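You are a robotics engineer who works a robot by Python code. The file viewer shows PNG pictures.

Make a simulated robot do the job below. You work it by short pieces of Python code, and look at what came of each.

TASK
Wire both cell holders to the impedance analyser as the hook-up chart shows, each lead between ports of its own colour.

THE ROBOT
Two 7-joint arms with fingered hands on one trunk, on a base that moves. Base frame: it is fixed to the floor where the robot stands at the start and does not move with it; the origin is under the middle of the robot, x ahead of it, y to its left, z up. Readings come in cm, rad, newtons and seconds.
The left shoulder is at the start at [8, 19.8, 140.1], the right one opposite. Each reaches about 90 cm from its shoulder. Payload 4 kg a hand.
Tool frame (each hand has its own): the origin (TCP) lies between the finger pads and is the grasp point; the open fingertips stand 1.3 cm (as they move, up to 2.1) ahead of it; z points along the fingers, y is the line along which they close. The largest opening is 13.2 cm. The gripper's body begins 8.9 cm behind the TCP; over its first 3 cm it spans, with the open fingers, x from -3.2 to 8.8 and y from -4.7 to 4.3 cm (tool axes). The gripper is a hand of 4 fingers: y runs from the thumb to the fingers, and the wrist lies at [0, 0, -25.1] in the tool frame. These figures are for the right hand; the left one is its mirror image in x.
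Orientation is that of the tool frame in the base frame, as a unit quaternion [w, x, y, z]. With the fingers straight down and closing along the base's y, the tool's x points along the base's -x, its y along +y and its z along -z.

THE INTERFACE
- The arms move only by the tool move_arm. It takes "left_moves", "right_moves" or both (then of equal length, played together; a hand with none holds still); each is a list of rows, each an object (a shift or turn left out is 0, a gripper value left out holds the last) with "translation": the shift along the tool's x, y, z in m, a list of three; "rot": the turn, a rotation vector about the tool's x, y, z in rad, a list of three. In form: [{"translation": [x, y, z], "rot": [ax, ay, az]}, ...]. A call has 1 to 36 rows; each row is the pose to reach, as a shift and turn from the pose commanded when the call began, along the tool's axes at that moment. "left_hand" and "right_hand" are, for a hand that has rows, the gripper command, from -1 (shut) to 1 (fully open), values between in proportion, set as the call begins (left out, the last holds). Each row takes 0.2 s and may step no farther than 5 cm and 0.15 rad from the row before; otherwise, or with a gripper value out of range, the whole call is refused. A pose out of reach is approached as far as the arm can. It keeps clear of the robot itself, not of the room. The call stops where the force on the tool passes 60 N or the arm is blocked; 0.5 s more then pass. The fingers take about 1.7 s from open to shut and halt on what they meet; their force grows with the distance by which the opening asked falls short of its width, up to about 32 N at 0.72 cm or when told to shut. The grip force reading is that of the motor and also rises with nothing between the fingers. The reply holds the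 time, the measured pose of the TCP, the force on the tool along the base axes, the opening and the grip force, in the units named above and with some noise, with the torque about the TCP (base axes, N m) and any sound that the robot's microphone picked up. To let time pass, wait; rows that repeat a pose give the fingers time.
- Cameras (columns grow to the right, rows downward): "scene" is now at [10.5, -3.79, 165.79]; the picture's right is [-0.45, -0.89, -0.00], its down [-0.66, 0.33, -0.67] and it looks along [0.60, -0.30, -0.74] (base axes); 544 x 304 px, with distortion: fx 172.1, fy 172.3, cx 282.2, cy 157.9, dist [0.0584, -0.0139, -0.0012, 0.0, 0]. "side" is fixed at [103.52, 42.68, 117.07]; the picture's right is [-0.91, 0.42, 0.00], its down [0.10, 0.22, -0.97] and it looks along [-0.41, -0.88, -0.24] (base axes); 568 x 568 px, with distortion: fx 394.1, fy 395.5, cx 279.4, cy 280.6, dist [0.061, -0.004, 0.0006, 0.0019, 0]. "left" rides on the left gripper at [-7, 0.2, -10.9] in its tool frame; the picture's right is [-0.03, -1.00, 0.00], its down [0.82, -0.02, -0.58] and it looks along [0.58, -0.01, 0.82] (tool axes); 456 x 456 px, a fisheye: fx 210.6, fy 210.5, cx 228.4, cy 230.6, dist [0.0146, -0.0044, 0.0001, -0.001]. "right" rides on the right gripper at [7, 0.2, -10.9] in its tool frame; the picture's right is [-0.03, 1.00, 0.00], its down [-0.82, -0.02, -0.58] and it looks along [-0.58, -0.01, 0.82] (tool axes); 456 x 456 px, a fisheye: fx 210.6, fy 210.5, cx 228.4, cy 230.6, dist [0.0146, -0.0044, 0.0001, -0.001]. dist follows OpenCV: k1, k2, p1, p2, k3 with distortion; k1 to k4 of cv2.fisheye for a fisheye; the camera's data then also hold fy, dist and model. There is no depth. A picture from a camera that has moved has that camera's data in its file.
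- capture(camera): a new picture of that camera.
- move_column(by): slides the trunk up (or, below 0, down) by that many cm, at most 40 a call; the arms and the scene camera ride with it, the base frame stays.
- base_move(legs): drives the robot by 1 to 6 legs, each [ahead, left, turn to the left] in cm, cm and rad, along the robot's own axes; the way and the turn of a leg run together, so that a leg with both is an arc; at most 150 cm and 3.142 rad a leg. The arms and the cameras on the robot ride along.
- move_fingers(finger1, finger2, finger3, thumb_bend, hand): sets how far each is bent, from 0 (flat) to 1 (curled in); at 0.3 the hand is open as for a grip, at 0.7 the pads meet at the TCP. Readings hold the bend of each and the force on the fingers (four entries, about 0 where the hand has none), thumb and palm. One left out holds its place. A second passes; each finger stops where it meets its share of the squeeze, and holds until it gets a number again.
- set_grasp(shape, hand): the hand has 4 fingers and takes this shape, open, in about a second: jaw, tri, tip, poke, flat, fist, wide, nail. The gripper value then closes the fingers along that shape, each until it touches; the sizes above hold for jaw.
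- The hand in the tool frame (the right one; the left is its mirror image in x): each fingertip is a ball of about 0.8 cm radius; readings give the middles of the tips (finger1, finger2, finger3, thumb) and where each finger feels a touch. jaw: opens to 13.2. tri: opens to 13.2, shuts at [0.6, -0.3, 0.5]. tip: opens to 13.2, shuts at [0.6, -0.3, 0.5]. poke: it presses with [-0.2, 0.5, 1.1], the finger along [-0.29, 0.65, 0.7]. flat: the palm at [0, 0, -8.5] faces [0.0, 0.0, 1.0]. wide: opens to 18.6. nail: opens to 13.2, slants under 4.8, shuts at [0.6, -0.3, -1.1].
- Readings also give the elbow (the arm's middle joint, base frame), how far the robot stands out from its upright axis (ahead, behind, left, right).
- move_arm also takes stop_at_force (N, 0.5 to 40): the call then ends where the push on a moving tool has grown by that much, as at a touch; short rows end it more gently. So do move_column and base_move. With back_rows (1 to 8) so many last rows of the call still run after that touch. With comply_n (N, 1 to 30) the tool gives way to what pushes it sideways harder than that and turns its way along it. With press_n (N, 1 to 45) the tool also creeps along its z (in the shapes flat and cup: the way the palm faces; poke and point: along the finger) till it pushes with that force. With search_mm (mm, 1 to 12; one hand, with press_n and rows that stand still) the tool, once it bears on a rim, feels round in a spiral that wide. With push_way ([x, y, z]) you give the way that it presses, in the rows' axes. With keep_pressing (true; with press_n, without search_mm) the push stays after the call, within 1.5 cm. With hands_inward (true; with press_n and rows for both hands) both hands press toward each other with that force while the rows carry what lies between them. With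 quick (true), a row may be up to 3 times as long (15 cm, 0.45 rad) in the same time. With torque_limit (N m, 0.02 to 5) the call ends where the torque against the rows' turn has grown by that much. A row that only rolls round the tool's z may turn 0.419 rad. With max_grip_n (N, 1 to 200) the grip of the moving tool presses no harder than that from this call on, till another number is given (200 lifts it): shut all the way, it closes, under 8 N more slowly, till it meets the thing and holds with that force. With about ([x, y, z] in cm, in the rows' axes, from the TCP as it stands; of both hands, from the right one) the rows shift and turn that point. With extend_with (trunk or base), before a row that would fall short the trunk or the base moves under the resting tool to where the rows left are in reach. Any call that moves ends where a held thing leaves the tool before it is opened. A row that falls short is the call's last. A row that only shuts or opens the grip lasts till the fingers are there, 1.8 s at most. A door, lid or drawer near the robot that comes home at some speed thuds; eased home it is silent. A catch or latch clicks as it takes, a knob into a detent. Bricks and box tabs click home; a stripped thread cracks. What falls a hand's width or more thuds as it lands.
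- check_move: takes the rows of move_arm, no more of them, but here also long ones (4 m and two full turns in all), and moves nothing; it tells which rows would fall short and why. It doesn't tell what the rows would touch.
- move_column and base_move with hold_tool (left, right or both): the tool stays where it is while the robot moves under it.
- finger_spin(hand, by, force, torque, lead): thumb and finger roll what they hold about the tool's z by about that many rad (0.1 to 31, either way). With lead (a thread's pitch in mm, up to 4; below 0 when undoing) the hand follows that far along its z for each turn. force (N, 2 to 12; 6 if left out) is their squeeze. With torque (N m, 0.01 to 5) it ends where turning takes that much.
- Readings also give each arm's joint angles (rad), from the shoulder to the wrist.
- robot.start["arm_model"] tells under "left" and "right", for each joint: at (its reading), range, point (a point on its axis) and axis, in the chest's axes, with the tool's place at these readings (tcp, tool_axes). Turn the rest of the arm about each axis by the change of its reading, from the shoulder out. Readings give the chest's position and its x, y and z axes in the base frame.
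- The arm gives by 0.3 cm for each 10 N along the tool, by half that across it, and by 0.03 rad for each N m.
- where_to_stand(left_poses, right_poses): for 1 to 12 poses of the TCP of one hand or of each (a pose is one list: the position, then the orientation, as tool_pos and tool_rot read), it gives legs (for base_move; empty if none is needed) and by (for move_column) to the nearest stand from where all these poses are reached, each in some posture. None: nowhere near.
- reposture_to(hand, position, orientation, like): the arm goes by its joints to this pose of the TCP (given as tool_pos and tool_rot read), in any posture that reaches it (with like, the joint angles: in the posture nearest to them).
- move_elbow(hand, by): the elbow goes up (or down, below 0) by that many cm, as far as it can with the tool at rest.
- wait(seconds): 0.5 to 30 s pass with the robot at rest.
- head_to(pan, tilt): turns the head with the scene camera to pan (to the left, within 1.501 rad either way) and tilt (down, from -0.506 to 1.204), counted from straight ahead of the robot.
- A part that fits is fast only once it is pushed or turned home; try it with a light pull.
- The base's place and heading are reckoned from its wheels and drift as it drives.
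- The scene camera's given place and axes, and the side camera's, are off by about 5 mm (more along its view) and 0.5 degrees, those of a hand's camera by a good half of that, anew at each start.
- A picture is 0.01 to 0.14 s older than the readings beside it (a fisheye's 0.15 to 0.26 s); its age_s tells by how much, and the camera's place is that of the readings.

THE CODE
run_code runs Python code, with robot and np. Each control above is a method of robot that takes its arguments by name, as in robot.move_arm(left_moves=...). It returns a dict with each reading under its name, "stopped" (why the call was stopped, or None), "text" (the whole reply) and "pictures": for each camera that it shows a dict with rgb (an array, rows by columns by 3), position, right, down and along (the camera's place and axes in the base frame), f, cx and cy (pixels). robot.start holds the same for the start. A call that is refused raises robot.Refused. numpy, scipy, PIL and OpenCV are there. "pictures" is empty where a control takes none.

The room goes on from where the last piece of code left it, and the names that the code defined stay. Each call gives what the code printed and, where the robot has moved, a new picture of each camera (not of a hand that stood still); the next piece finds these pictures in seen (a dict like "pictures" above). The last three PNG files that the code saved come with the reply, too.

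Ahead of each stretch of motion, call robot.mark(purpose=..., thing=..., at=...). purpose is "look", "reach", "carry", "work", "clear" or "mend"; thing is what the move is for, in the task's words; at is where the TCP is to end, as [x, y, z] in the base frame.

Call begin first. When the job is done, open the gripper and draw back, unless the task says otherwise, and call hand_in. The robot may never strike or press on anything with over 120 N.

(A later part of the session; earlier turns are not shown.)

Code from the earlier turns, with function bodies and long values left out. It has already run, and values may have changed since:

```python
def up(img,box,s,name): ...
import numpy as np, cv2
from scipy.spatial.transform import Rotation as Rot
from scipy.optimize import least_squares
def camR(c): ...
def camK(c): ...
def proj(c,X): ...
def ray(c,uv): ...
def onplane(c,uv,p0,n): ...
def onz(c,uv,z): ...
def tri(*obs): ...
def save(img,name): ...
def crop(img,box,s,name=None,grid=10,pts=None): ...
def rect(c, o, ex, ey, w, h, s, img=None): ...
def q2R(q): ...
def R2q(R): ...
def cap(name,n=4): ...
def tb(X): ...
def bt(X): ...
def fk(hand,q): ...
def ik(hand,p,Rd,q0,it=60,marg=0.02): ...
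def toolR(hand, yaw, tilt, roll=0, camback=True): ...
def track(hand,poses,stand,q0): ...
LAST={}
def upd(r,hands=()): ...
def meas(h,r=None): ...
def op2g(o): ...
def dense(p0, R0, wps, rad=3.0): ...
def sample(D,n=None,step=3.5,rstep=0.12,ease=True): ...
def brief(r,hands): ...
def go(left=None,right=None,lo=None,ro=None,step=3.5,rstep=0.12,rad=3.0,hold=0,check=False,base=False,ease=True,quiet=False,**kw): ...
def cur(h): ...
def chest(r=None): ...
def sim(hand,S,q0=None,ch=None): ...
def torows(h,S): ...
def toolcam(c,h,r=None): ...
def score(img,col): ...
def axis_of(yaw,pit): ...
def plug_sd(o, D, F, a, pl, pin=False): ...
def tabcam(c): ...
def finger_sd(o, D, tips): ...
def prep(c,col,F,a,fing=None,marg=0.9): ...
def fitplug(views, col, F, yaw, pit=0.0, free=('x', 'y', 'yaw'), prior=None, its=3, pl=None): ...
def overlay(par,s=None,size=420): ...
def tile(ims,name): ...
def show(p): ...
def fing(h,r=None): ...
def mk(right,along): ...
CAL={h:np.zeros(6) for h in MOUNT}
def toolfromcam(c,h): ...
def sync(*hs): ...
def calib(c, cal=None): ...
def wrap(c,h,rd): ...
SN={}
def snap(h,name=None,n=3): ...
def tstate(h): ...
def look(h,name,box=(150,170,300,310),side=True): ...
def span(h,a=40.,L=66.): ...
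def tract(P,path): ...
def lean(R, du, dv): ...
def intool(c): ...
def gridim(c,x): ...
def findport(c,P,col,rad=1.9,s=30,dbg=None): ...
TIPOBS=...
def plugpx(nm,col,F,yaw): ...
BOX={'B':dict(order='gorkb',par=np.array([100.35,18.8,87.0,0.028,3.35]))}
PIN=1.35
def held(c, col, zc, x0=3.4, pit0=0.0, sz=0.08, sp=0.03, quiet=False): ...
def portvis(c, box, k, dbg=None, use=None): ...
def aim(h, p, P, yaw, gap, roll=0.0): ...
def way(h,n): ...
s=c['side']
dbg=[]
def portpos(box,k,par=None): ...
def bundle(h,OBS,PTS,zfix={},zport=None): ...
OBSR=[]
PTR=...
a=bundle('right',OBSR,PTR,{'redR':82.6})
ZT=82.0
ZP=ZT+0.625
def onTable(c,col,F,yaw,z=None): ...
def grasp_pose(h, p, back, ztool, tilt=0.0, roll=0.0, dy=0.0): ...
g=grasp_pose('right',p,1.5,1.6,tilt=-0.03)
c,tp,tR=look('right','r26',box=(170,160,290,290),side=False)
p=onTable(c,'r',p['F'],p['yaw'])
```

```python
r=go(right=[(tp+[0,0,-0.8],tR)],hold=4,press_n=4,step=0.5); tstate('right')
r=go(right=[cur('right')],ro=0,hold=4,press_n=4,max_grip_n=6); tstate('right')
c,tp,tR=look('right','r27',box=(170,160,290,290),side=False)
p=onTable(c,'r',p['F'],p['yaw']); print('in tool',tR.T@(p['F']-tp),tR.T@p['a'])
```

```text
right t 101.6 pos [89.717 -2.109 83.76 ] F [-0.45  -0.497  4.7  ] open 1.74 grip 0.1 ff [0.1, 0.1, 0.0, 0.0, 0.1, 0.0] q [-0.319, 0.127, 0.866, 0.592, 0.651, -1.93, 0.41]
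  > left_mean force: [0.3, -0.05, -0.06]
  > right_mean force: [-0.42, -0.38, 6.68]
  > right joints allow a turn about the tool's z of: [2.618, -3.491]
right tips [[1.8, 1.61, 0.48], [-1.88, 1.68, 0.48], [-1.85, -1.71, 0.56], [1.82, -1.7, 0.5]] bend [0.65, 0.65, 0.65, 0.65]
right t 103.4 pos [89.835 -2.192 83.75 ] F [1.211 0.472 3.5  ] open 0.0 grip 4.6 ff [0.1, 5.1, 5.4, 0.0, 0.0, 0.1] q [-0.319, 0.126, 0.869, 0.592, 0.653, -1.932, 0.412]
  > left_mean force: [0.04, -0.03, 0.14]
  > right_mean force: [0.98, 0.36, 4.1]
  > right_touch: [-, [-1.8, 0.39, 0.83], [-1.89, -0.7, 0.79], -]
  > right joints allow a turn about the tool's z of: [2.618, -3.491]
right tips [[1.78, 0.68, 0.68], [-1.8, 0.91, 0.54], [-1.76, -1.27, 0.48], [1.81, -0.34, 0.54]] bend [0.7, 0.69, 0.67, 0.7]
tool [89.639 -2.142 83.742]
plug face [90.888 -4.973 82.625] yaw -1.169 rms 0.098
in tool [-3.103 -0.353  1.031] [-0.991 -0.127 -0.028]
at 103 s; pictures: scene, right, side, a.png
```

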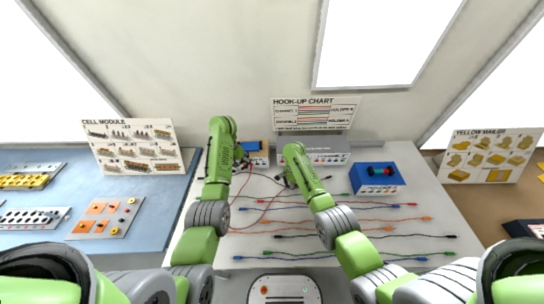

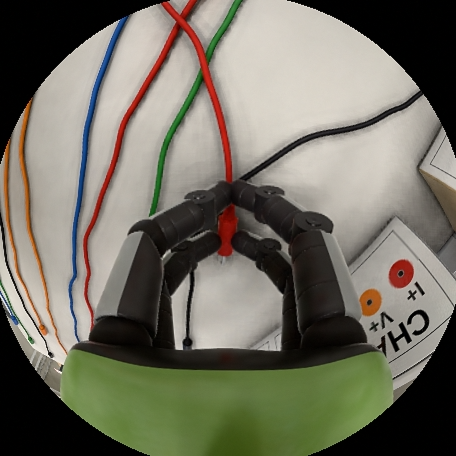

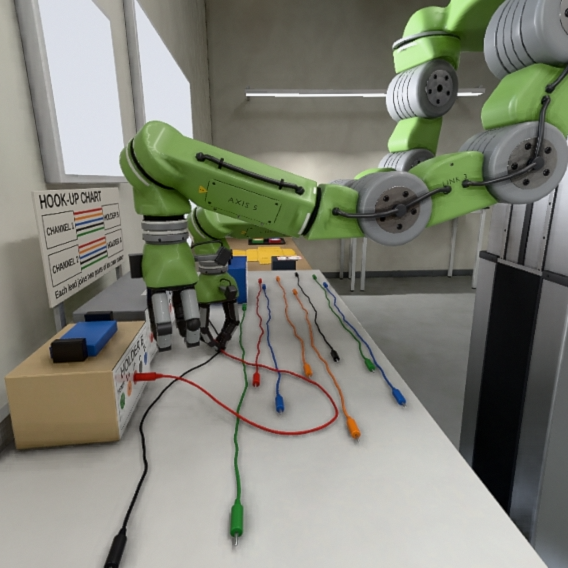

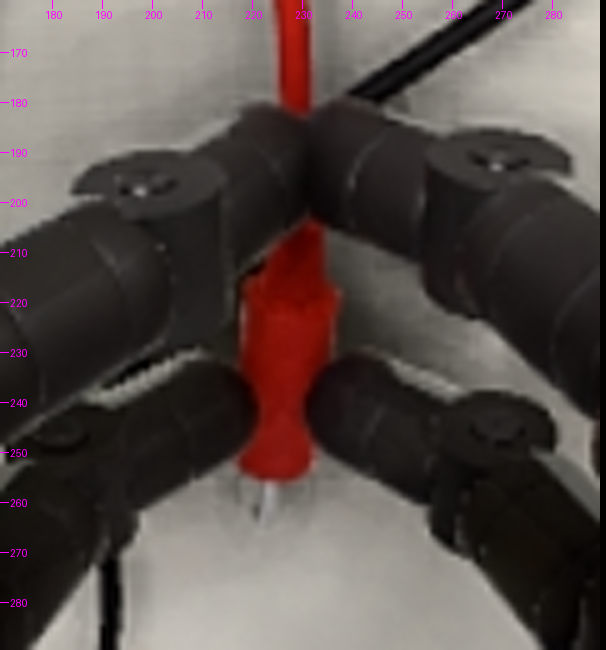

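```python
robot.mark(purpose="carry",thing="red lead's right plug",at=[float(x) for x in bt(tp+[0,0,3])])
r=go(right=[(tp+[0,0,2.4],tR)],hold=2,step=0.8); tstate('right')
c,tp,tR=look('right','r28',box=(170,160,290,290),side=True)
```

```text
right t 105.0 pos [89.82  -2.155 86.03 ] F [ 0.291 -0.745 -0.6  ] open 0.0 grip 5.6 ff [0.0, 0.0, 0.0, 0.0, 0.1, 0.0] q [-0.319, 0.106, 0.937, 0.592, 0.689, -2.005, 0.45]
  > left_mean force: [-0.2, 0.25, 0.0]
  > right_mean force: [-0.06, 0.13, -0.05]
  > right joints allow a turn about the tool's z of: [2.618, -3.491]
right tips [[1.81, 0.5, 0.61], [-1.78, 0.42, 0.36], [-1.79, -0.78, 0.38], [1.79, -0.31, 0.46]] bend [0.71, 0.72, 0.7, 0.7]
tool [89.665 -2.253 85.94 ]
at 105 s; pictures: scene, right, side, a.png
```

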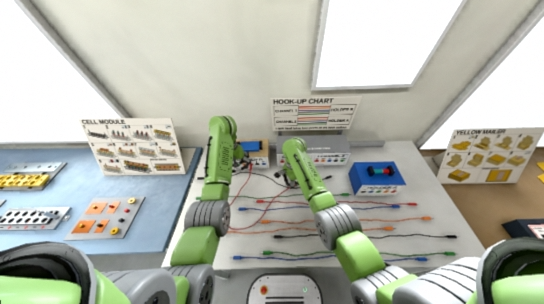

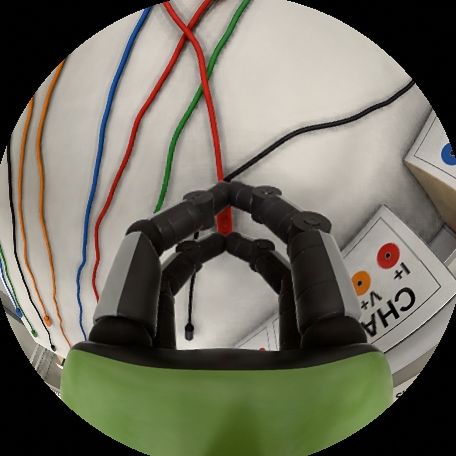

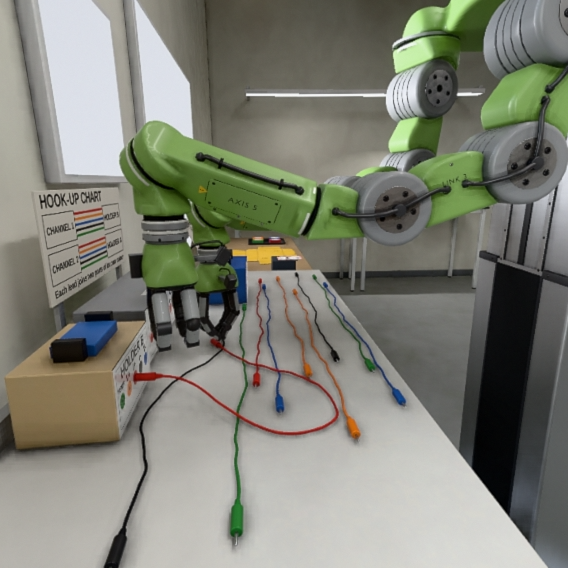

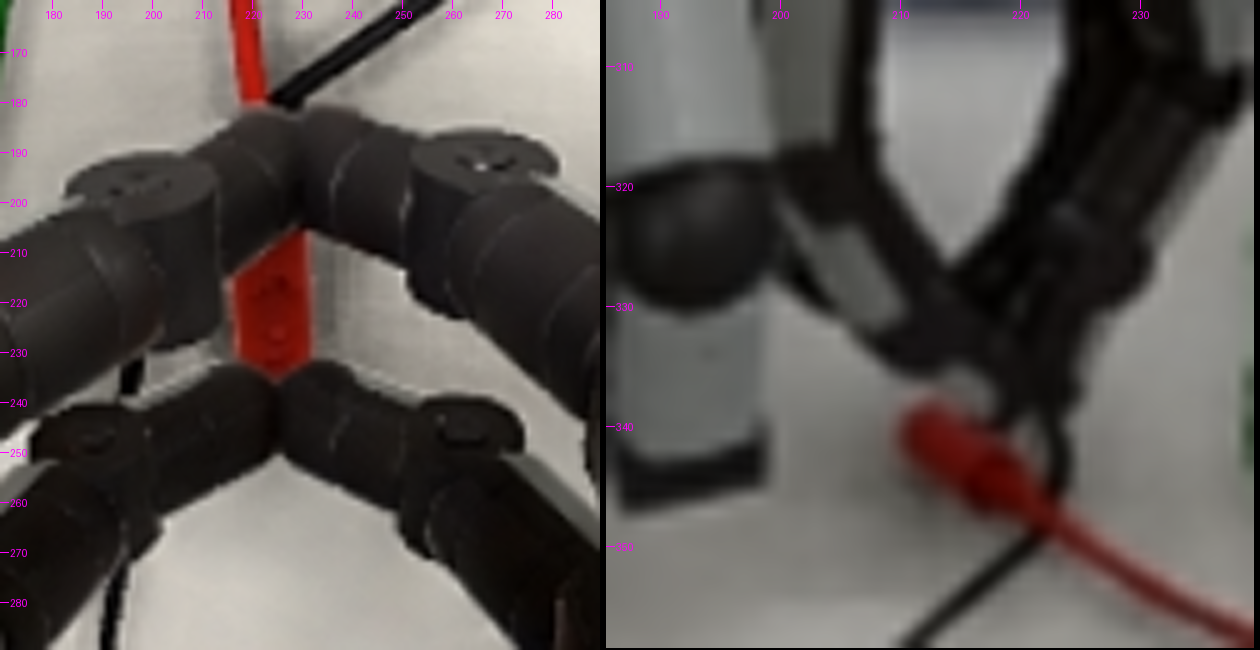

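```python
robot.mark(purpose="mend",thing="red lead's right plug",at=[float(x) for x in bt([89.7,-2.2,81.8])])
upd(robot.set_grasp(shape='nail',hand='right'))
r=go(right=[(tp+[0,0,-1.0],tR)],ro=2.0,step=0.2,hold=3,ease=False); tstate('right')
c=snap('right','r29'); p=onTable(c,'r',[91.0,-5.0],-1.12)
tile([crop(c['rgb'],(150,160,310,300),5,None)]+overlay(p),'a.png')
save(rect(c,[96,4,82.2],[0,-1,0],[-1,0,0],14,12,50),'b.png')
```

```text
right t 108.1 pos [89.757 -2.212 85.04 ] F [ 1.129 -0.418 -0.3  ] open 2.57 grip 3.6 ff [0.0, 0.1, 0.0, 0.1, 0.1, 0.0] q [-0.318, 0.11, 0.911, 0.592, 0.672, -1.974, 0.433]
  > left_mean force: [-0.33, 0.08, 0.12]
  > right_mean force: [0.16, -0.07, 0.01]
  > right joints allow a turn about the tool's z of: [2.618, -3.491]
right tips [[1.76, 1.72, -1.12], [-1.82, 1.86, -1.15], [-1.76, -1.97, -1.07], [1.86, -2.3, -0.96]] bend [0.69, 0.69, 0.69, 0.5]
plug face [91.102 -5.042 82.625] yaw -1.026 rms 0.072
at 108 s; pictures: scene, right, side, a.png, b.png
```

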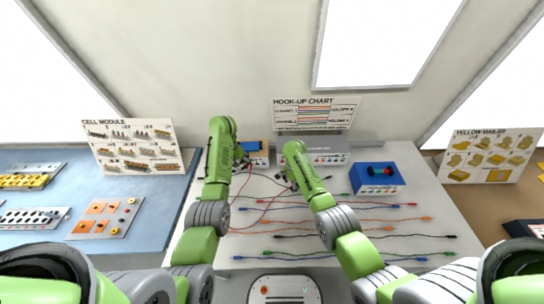

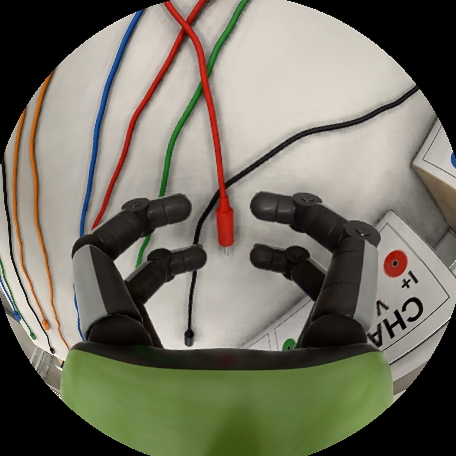

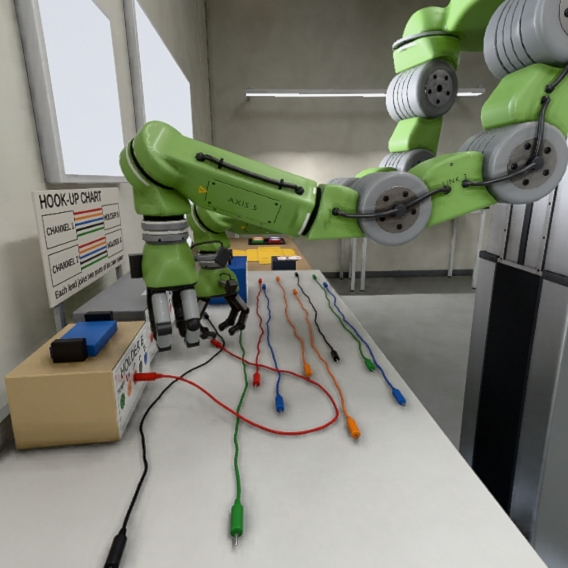

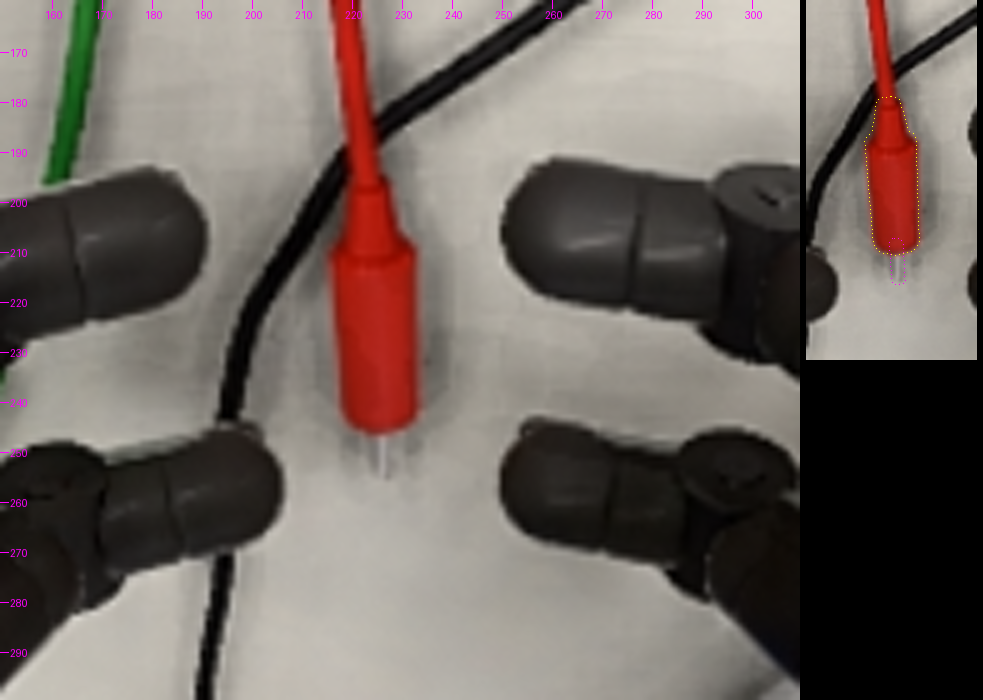

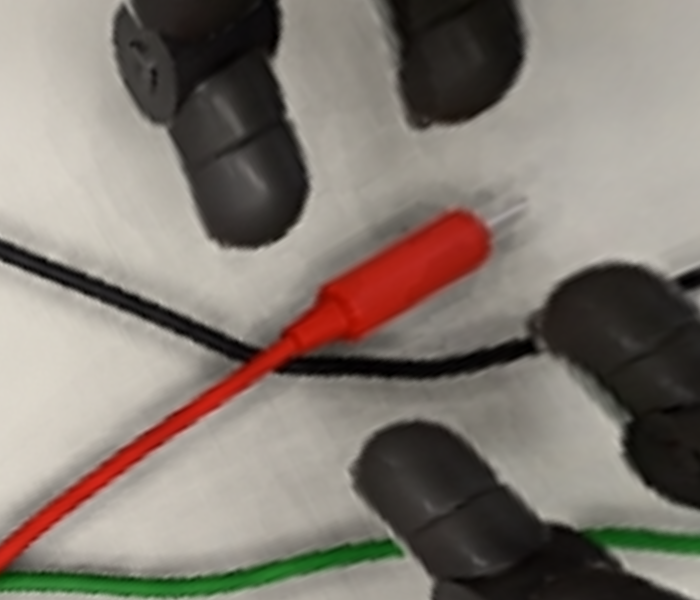

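```python
g=grasp_pose('right',p,1.45,-0.2,tilt=-0.06)
r=go(right=[g],ro=1.7,step=1.0,hold=3); tstate('right')
c=snap('right','r30'); p=onTable(c,'r',p['F'],p['yaw']); tp,tR=c['tool']; print('in tool',tR.T@(p['F']-tp),tR.T@p['a'])
g=grasp_pose('right',p,1.45,-0.95,tilt=-0.06)
r=go(right=[g],hold=4,press_n=7,step=0.5); tstate('right')
c,tp,tR=look('right','r31',box=(150,170,310,300),side=False)
```

```text
right t 109.6 pos [89.474 -2.258 82.52 ] F [-0.584 -0.979  0.1  ] open 1.7 grip 0.1 ff [0.1, 0.0, 0.1, 0.1, 0.0, 0.1] q [-0.3, 0.131, 0.845, 0.579, 0.668, -1.897, 0.367]
  > left_mean force: [-0.14, 0.17, -0.27]
  > right_mean force: [0.19, 0.16, -0.44]
  > right joints allow a turn about the tool's z of: [2.618, -3.491]
right tips [[1.83, 1.56, -1.03], [-1.76, 1.75, -1.09], [-1.78, -1.55, -1.13], [1.75, -1.65, -1.12]] bend [0.71, 0.71, 0.71, 0.55]
plug face [91.027 -4.983 82.625] yaw -1.025 rms 0.083
in tool [-3.16  -0.052 -0.336] [-0.998  0.005 -0.062]
right t 111.0 pos [89.41  -2.368 82.06 ] F [-2.257 -1.095  8.4  ] open 1.69 grip 0.1 ff [0.0, 0.0, 0.0, 0.0, 0.0, 0.0] q [-0.309, 0.154, 0.819, 0.564, 0.651, -1.883, 0.361]
  > left_mean force: [0.18, -0.15, -0.04]
  > right_mean force: [-3.01, -0.58, 9.71]
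  > right joints allow a turn about the tool's z of: [2.793, -3.491]
right tips [[1.83, 1.56, -1.03], [-1.76, 1.75, -1.09], [-1.74, -1.7, -1.1], [1.75, -1.65, -1.12]] bend [0.71, 0.71, 0.7, 0.55]
tool [89.331 -2.232 81.924]
at 111 s; pictures: scene, right, side, a.png
```

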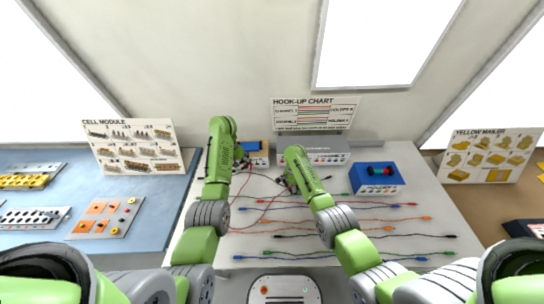

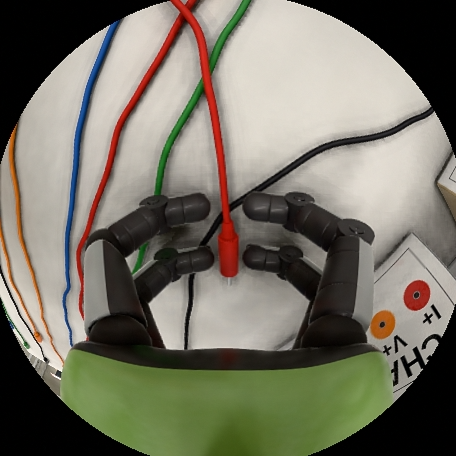

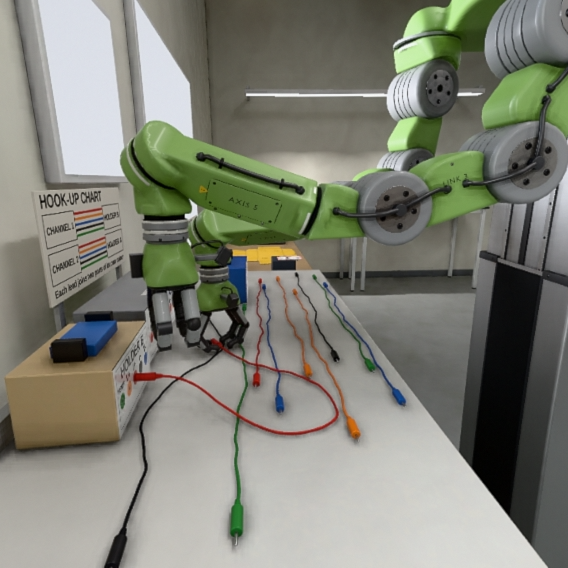

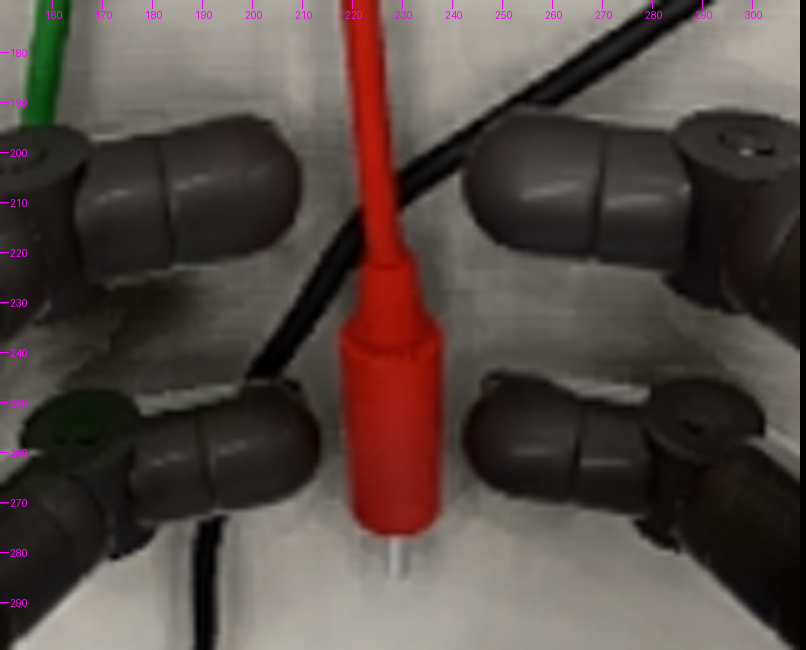

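```python
r=go(right=[cur('right')],ro=0,hold=4,press_n=7,max_grip_n=8); tstate('right')
c=snap('right','r32'); tp,tR=c['tool']; print(tp)
def offset(h):
    # how far the plug's axis lies beyond the two front fingertips' middles (from the touch points)
    t=LAST[h+'_touch']; tips=np.array(LAST[h+'_fingertips'])
    try: return (np.array([t[1],t[2]],float)[:,2].mean()-tips[1:3,2].mean())*2
    except Exception as e: return t
print(offset('right'))
tile([crop(c['rgb'],(150,170,310,300),5,None)],'a.png')
```

```text
right t 113.0 pos [89.412 -2.292 81.87 ] F [-0.423 -1.668  6.8  ] open 0.22 grip 8.3 ff [0.0, 6.4, 5.4, 0.1, 0.0, 0.0] q [-0.307, 0.152, 0.819, 0.564, 0.653, -1.88, 0.358]
  > left_mean force: [0.15, 0.13, 0.04]
  > right_mean force: [-1.01, -0.56, 6.35]
  > right_touch: [-, [-1.67, 0.12, -0.84], [-1.92, -1.07, -1.03], -]
  > right joints allow a turn about the tool's z of: [2.793, -3.491]
right tips [[1.77, 0.58, -1.02], [-1.84, 0.76, -1.21], [-1.76, -1.71, -1.22], [1.75, -0.74, -0.99]] bend [0.75, 0.75, 0.71, 0.61]
[89.355 -2.239 81.86 ]
0.5599999999999996
at 113 s; pictures: scene, right, side, a.png
```

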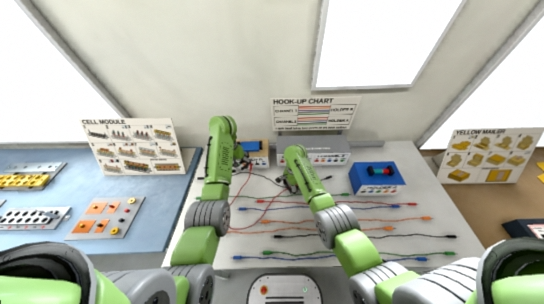

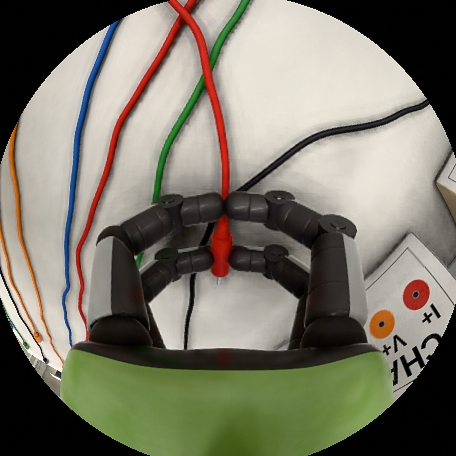

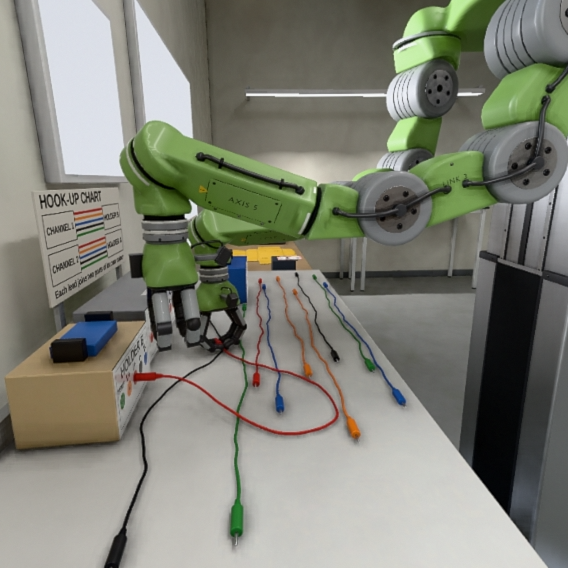

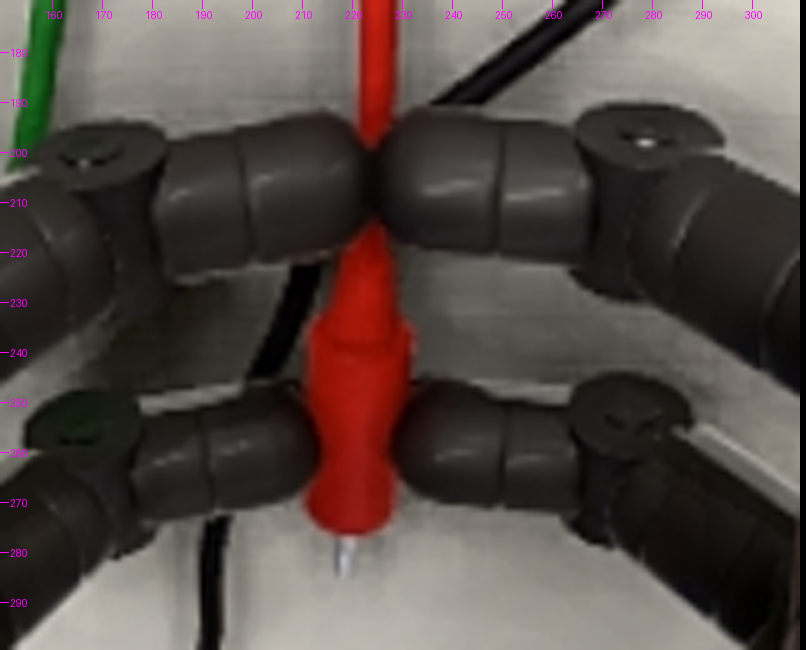

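```python
_prep=prep
MASK=[]   # (centre, radius) of same-coloured port discs to leave out
def prep(c,col,F,a,fing=None,marg=0.9):
    P=_prep(c,col,F,a,fing,marg)
    for X,rad in MASK:
        t=(X[0]-P['o'][0])/P['D'][:,0]; Y=P['o']+P['D']*t[:,None]
        k=np.linalg.norm(Y-X,axis=1)>rad
        P['D']=P['D'][k]; P['S']=P['S'][k]
    return P
def gripped(c,col,yaw0=None):
    # plug still on the table, between the shut fingers
    tp,tR=c['tool']; sg=1 if c['h']=='left' else -1
    F=tp+tR@[sg*3.3,0,-1]; F[2]=ZP; a0=tR@[sg,0,0]
    p=fitplug([(c,c['fing'])],col,F,np.arctan2(a0[1],a0[0]))
    p['Ft']=tR.T@(p['F']-tp); p['at']=tR.T@p['a']; print('gripped face',p['Ft'],'axis',p['at'],'rms',round(p['rms'],3)); return p
def held(c,col,g,port=None,sx=0.03,sp=0.012):
    tp,tR=c['tool']; MASK[:]=[(port,1.3)] if port is not None else []
    F=tp+tR@g['Ft']; a0=tR@g['at']; m0=g['Ft']-1.5*g['at']
    def prior(p,F,a):
        f=tR.T@(F-tp); at=tR.T@a; m=f-1.5*at
        return [(m[0]-m0[0])/sx,(at[2]-g['at'][2])/sp]
    p=fitplug([(c,c['fing'])],col,F,np.arctan2(a0[1],a0[0]),np.arcsin(a0[2]),free=('x','y','z','yaw','pit'),prior=prior)
    MASK[:]=[]
    p['Ft']=tR.T@(p['F']-tp); p['at']=tR.T@p['a']; p['tip']=p['F']+PIN*p['a']
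    print('held face',p['Ft'],'axis',p['at'],'rms',round(p['rms'],3),'tip',p['tip']); return p
g0=gripped(SN['l12'],'r'); ims=overlay(g0)
for nm in ['l13','l14','l16','l17','l19']:
    h_=held(SN[nm],'r',g0,portpos('B','r') if nm in('l17','l19') else None); ims+=overlay(h_)
gR=gripped(SN['r32'],'r'); ims+=overlay(gR)
tile(ims,'a.png')
```

```text
gripped face [ 3.332 -0.122 -0.963] axis [ 1.    -0.01   0.002] rms 0.098
held face [ 3.355 -0.112 -0.949] axis [1.    0.003 0.012] rms 0.119 tip [98.736 42.514 87.029]
held face [ 3.355 -0.067 -0.903] axis [1.    0.007 0.013] rms 0.125 tip [ 63.857  51.28  101.344]
held face [ 3.357 -0.103 -0.767] axis [ 1.    -0.005  0.015] rms 0.145 tip [97.209 19.144 87.097]
held face [ 3.346 -0.083 -0.799] axis [1.    0.003 0.008] rms 0.123 tip [99.802 18.559 86.948]
held face [ 3.333 -0.065 -1.124] axis [1.    0.009 0.003] rms 0.052 tip [100.673  18.633  87.372]
gripped face [-3.183 -0.644 -0.943] axis [-0.993 -0.103 -0.055] rms 0.103
at 113 s; pictures: a.png
```

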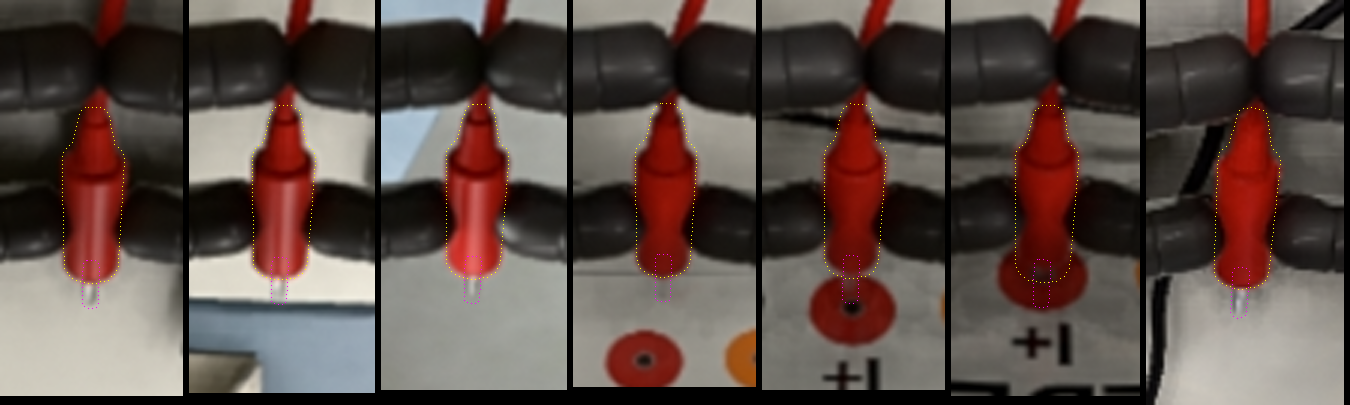

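```python
sync('right'); tp,tR=cur('right')
P=portpos('1','r'); yaw=BOX['1']['par'][3]; n=axis_of(yaw,0)
tgt=aim('right',gR,P,yaw,1.2); print(tgt)
robot.mark(purpose="carry",thing="red lead's right plug to channel 1's red port",at=[float(x) for x in bt(tgt[0])])
wp=[(tp+[0,0,2.0],tR),(np.array([91.5,0.3,86.0]),toolR('right',-0.35,-0.06)),(tgt[0]-n*1.5,tgt[1]),tgt]
r=go(right=wp,step=1.8,rad=1.5,hold=2); tstate('right')
c,tp,tR=look('right','r33',box=(180,210,280,320))
hp=held(c,'r',gR,P,sp=0.03); dbg=[]; P2=portvis(c,'1','r',dbg); print('port',P2,'tip-port',hp['tip']-P2, offset('right'))
tile(overlay(hp)+dbg,'b.png')
```

```text
(array([96.301,  2.155, 85.969]), array([[-0.993, -0.106, -0.055],
       [-0.106,  0.994, -0.003],
       [ 0.055,  0.003, -0.998]]))
right t 116.1 pos [96.33   2.208 85.7  ] F [ 0.388 -0.171  0.   ] open 0.16 grip 7.9 ff [0.1, 6.8, 6.3, 0.0, 0.1, 0.0] q [-0.361, 0.721, 0.361, 0.394, 0.602, -1.847, -0.737]
  > left_mean force: [0.12, 0.07, -0.37]
  > right_mean force: [0.29, 0.11, -0.36]
  > right_touch: [-, [-1.74, 0.2, -0.72], [-1.96, -1.1, -0.97], -]
  > right joints allow a turn about the tool's z of: [3.84, -2.269]
right tips [[1.86, 0.5, -0.96], [-1.79, 0.69, -1.04], [-1.86, -1.6, -1.12], [1.75, -0.74, -0.99]] bend [0.75, 0.75, 0.71, 0.61]
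tool [96.302  2.125 85.695]
held face [-3.206 -0.558 -0.798] axis [-0.997 -0.08  -0.011] rms 0.114 tip [100.937   1.945  86.248]
ports seen ['r', 'o', 'g'] shift [ 0.113  0.142 -0.097 -0.003] chi2 1.9
port [102.268   2.004  86.636] tip-port [-1.331 -0.058 -0.388] 0.4700000000000002
at 117 s; pictures: scene, right, side, a.png, b.png
```

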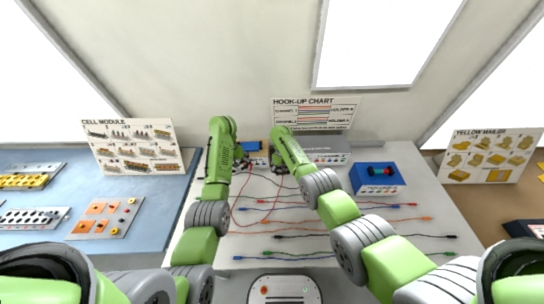

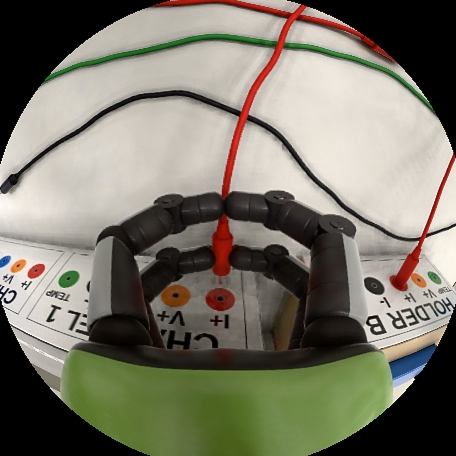

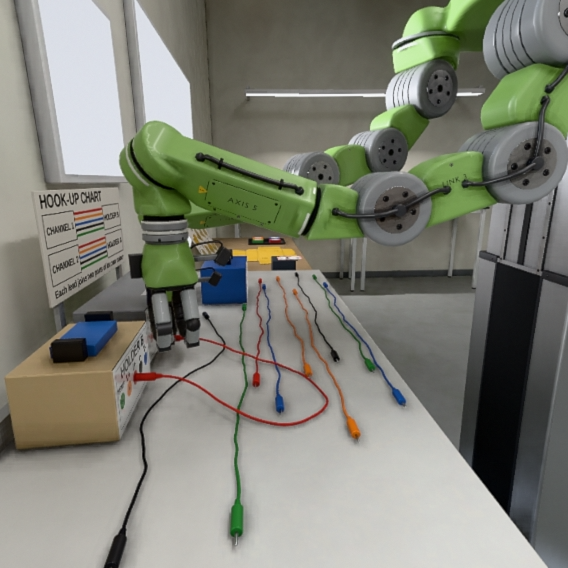

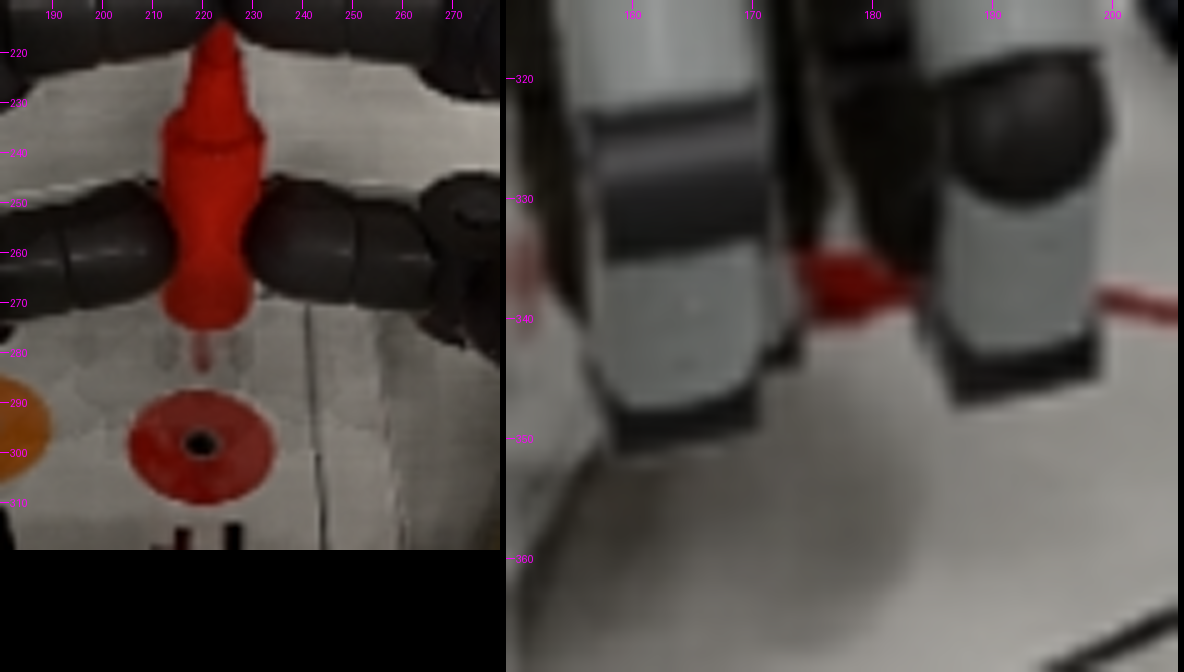

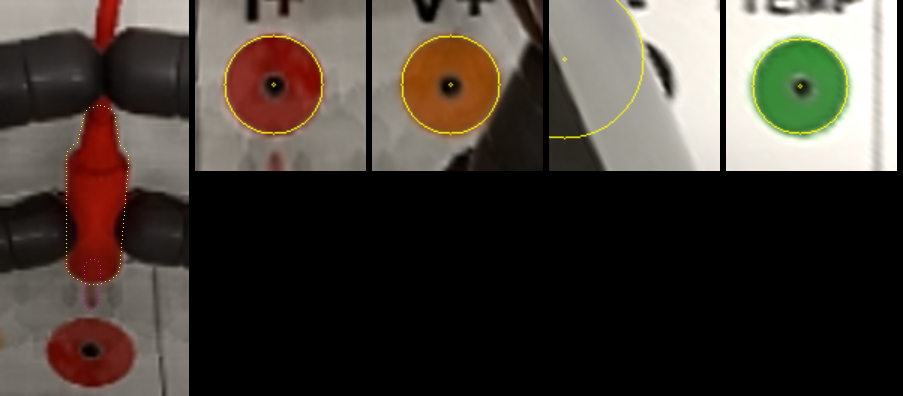

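```python
s=c['side']; off=np.array([151.1,336.0])-proj(s,P2)
for nm,pp in [('grip',gR),('held',hp)]:
    F=tp+tR@pp['Ft']; a_=tR@pp['at']; print(nm,F+PIN*a_-P2,a_, proj(s,[F-a_*2.6,F-a_*4])+off, proj(c,F+PIN*a_))
print(proj(SN['r32'],gR['F']+PIN*gR['a']),proj(SN['l12'],g0['F']+PIN*g0['a']))
tile([crop(s['rgb'],(145,322,205,350),14,None,grid=5),crop(SN['r32']['rgb'],(205,225,240,295),8,None,grid=5),crop(c['rgb'],(205,225,240,295),8,None,grid=5)],'a.png')
```

```text
grip [-1.335 -0.176 -0.182] [ 1.     0.003 -0.001] [[178.487 335.658]
 [185.595 335.435]] [218.366 284.802]
held [-1.331 -0.058 -0.388] [ 0.999  0.025 -0.046] [[178.421 335.854]
 [185.532 335.278]] [220.08  282.883]
[218.366 284.802] [225.858 284.549]
at 117 s; pictures: a.png
```

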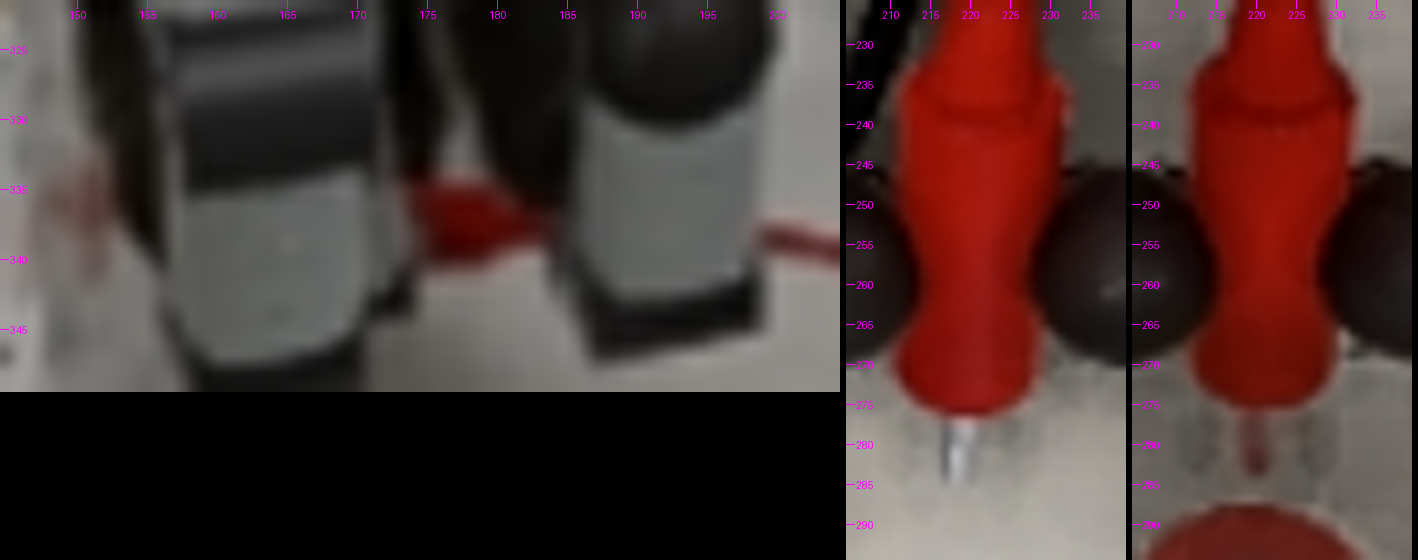

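```python
sync('right'); tp,tR=cur('right'); tp0=tp
R1=Rot.from_rotvec([0,0,-0.015]).as_matrix()@tR
robot.mark(purpose="work",thing="red lead's plug into channel 1's red port",at=[float(x) for x in bt(tp+n*2.4+[0,0,.5])])
d=np.array([0,0.12,0.5])
r=go(right=[(tp+d+n*0.4,R1),(tp+d+n*2.2,R1)],step=0.2,rad=0.1,ease=False,stop_at_force=3.5); tstate('right')
c,tp,tR=look('right','r34',box=(190,240,260,310)); print('went',tp-tp0)
```

```text
right t 122.0 pos [97.391  2.322 86.2  ] F [-2.092  0.687  0.2  ] open 0.16 grip 8.1 ff [0.0, 6.9, 6.3, 0.0, 0.0, 0.1] q [-0.358, 0.829, 0.264, 0.346, 0.579, -1.801, -0.752]
STOPPED stopped in row 9 (right hand): the force on the tool changed by as much as was asked; the commanded pose now lies on the row's line, as far along as the tool got
  > right_touch: [-, [-1.64, 0.16, -0.74], [-1.98, -1.01, -0.81], -]
  > right joints allow a turn about the tool's z of: [3.84, -2.269]
  > stopped in row 9 (right hand): the force on the tool changed by as much as was asked; the commanded pose now lies on the row's line, as far along as the tool got
right tips [[1.86, 0.5, -0.96], [-1.79, 0.69, -1.04], [-1.86, -1.6, -1.12], [1.75, -0.74, -0.99]] bend [0.75, 0.75, 0.71, 0.61]
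tool [97.341  2.374 86.084]
went [1.042 0.249 0.409]
at 122 s; pictures: scene, right, side, a.png
```

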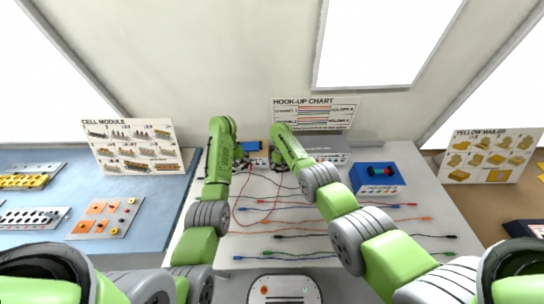

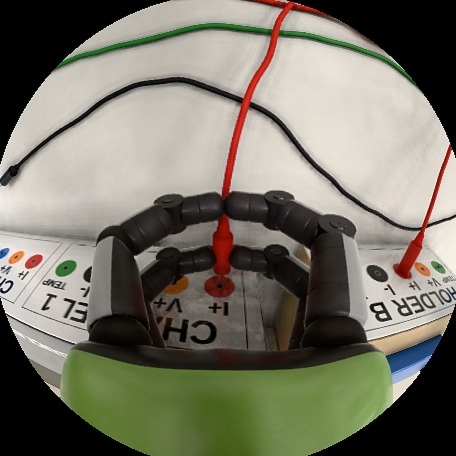

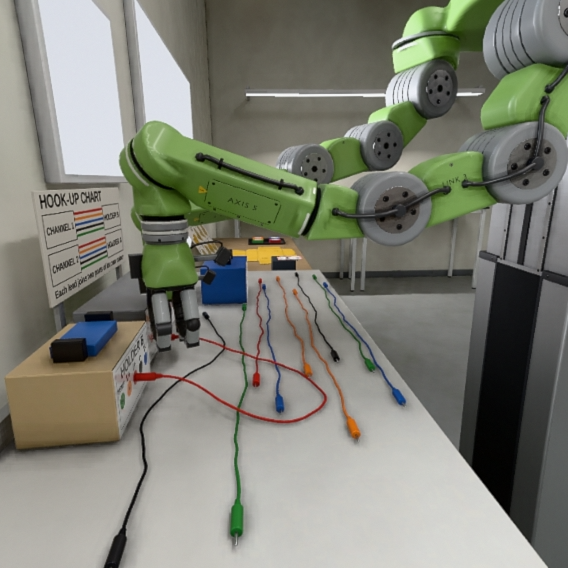

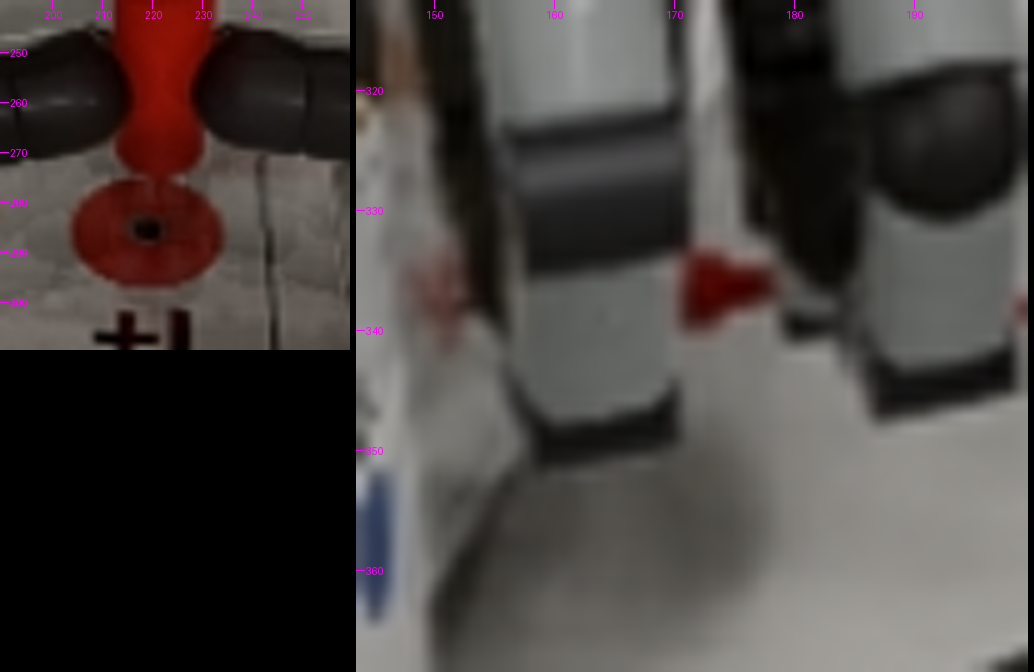

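```python
def enh(c,box,s=14):
    x0,y0,x1,y1=box; im=c['rgb'].astype(np.float32); m=np.percentile(im[y0:y1,x0:x1],99)
    return crop(255*(im/m)**0.7,box,s,None,grid=5)
c8=snap('right',None,8)
tile([enh(c8,(200,262,240,302)),enh(SN['r33'],(200,262,240,302))],'a.png')
dbg=[]; P3=portvis(c8,'1','r',dbg,use='ro'); print(P3,proj(c8,P3))
```

```text
ports seen ['r'] shift [ 0.024  0.228  0.025 -0.   ] chi2 0.3
[102.157   2.089  86.758] [218.888 285.747]
at 122 s; pictures: a.png
```

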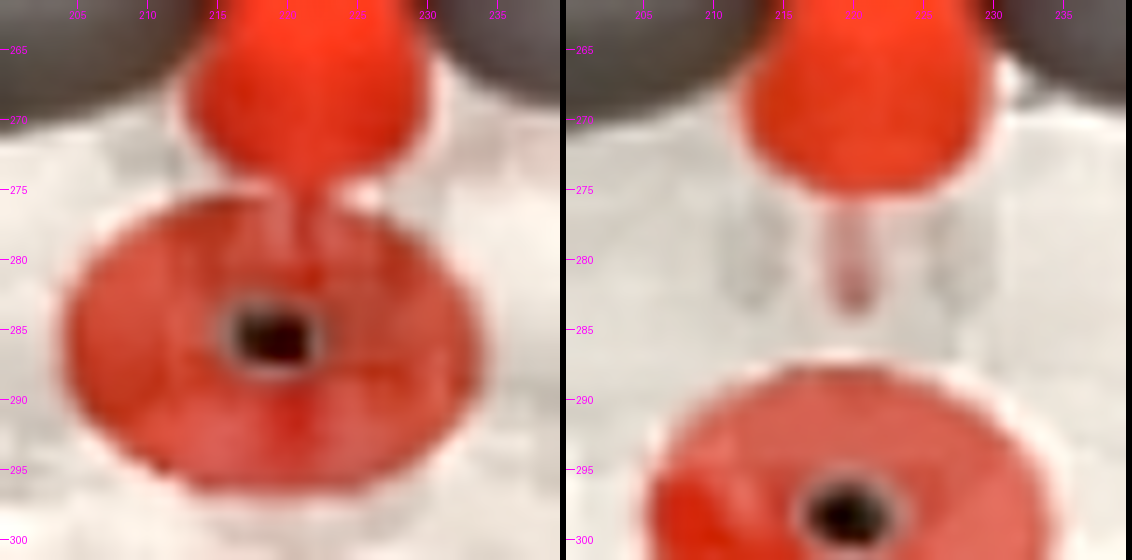

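```python
sync('right'); tp,tR=cur('right'); tp0=tp
d=np.array([0,-0.15,0.32])
r=go(right=[(tp-n*0.25+d*0.5,tR),(tp+d-n*0.15,tR),(tp+d+n*1.0,tR)],step=0.22,rad=0.05,ease=False,stop_at_force=4); tstate('right')
c,tp,tR=look('right','r35',box=(190,240,260,310),side=False); print('went',tp-tp0)
tile([enh(c,(200,255,240,295))],'a.png')
```

```text
right t 124.2 pos [97.978  2.304 86.45 ] F [ 2.133 -0.241  0.3  ] open 0.13 grip 8.1 ff [0.0, 7.3, 6.6, 0.0, 0.1, 0.0] q [-0.351, 0.874, 0.225, 0.326, 0.571, -1.782, -0.768]
STOPPED stopped in row 8 (right hand): the force on the tool changed by as much as was asked; the commanded pose now lies on the row's line, as far along as the tool got
  > right_touch: [-, [-1.62, 0.18, -0.76], [-1.97, -0.98, -0.71], -]
  > right joints allow a turn about the tool's z of: [3.84, -2.269]
  > stopped in row 8 (right hand): the force on the tool changed by as much as was asked; the commanded pose now lies on the row's line, as far along as the tool got
right tips [[1.86, 0.5, -0.96], [-1.79, 0.69, -1.04], [-1.86, -1.6, -1.12], [1.75, -0.74, -0.99]] bend [0.75, 0.75, 0.71, 0.61]
tool [97.981  2.31  86.434]
went [ 0.641 -0.067  0.335]
at 124 s; pictures: scene, right, side, a.png
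```

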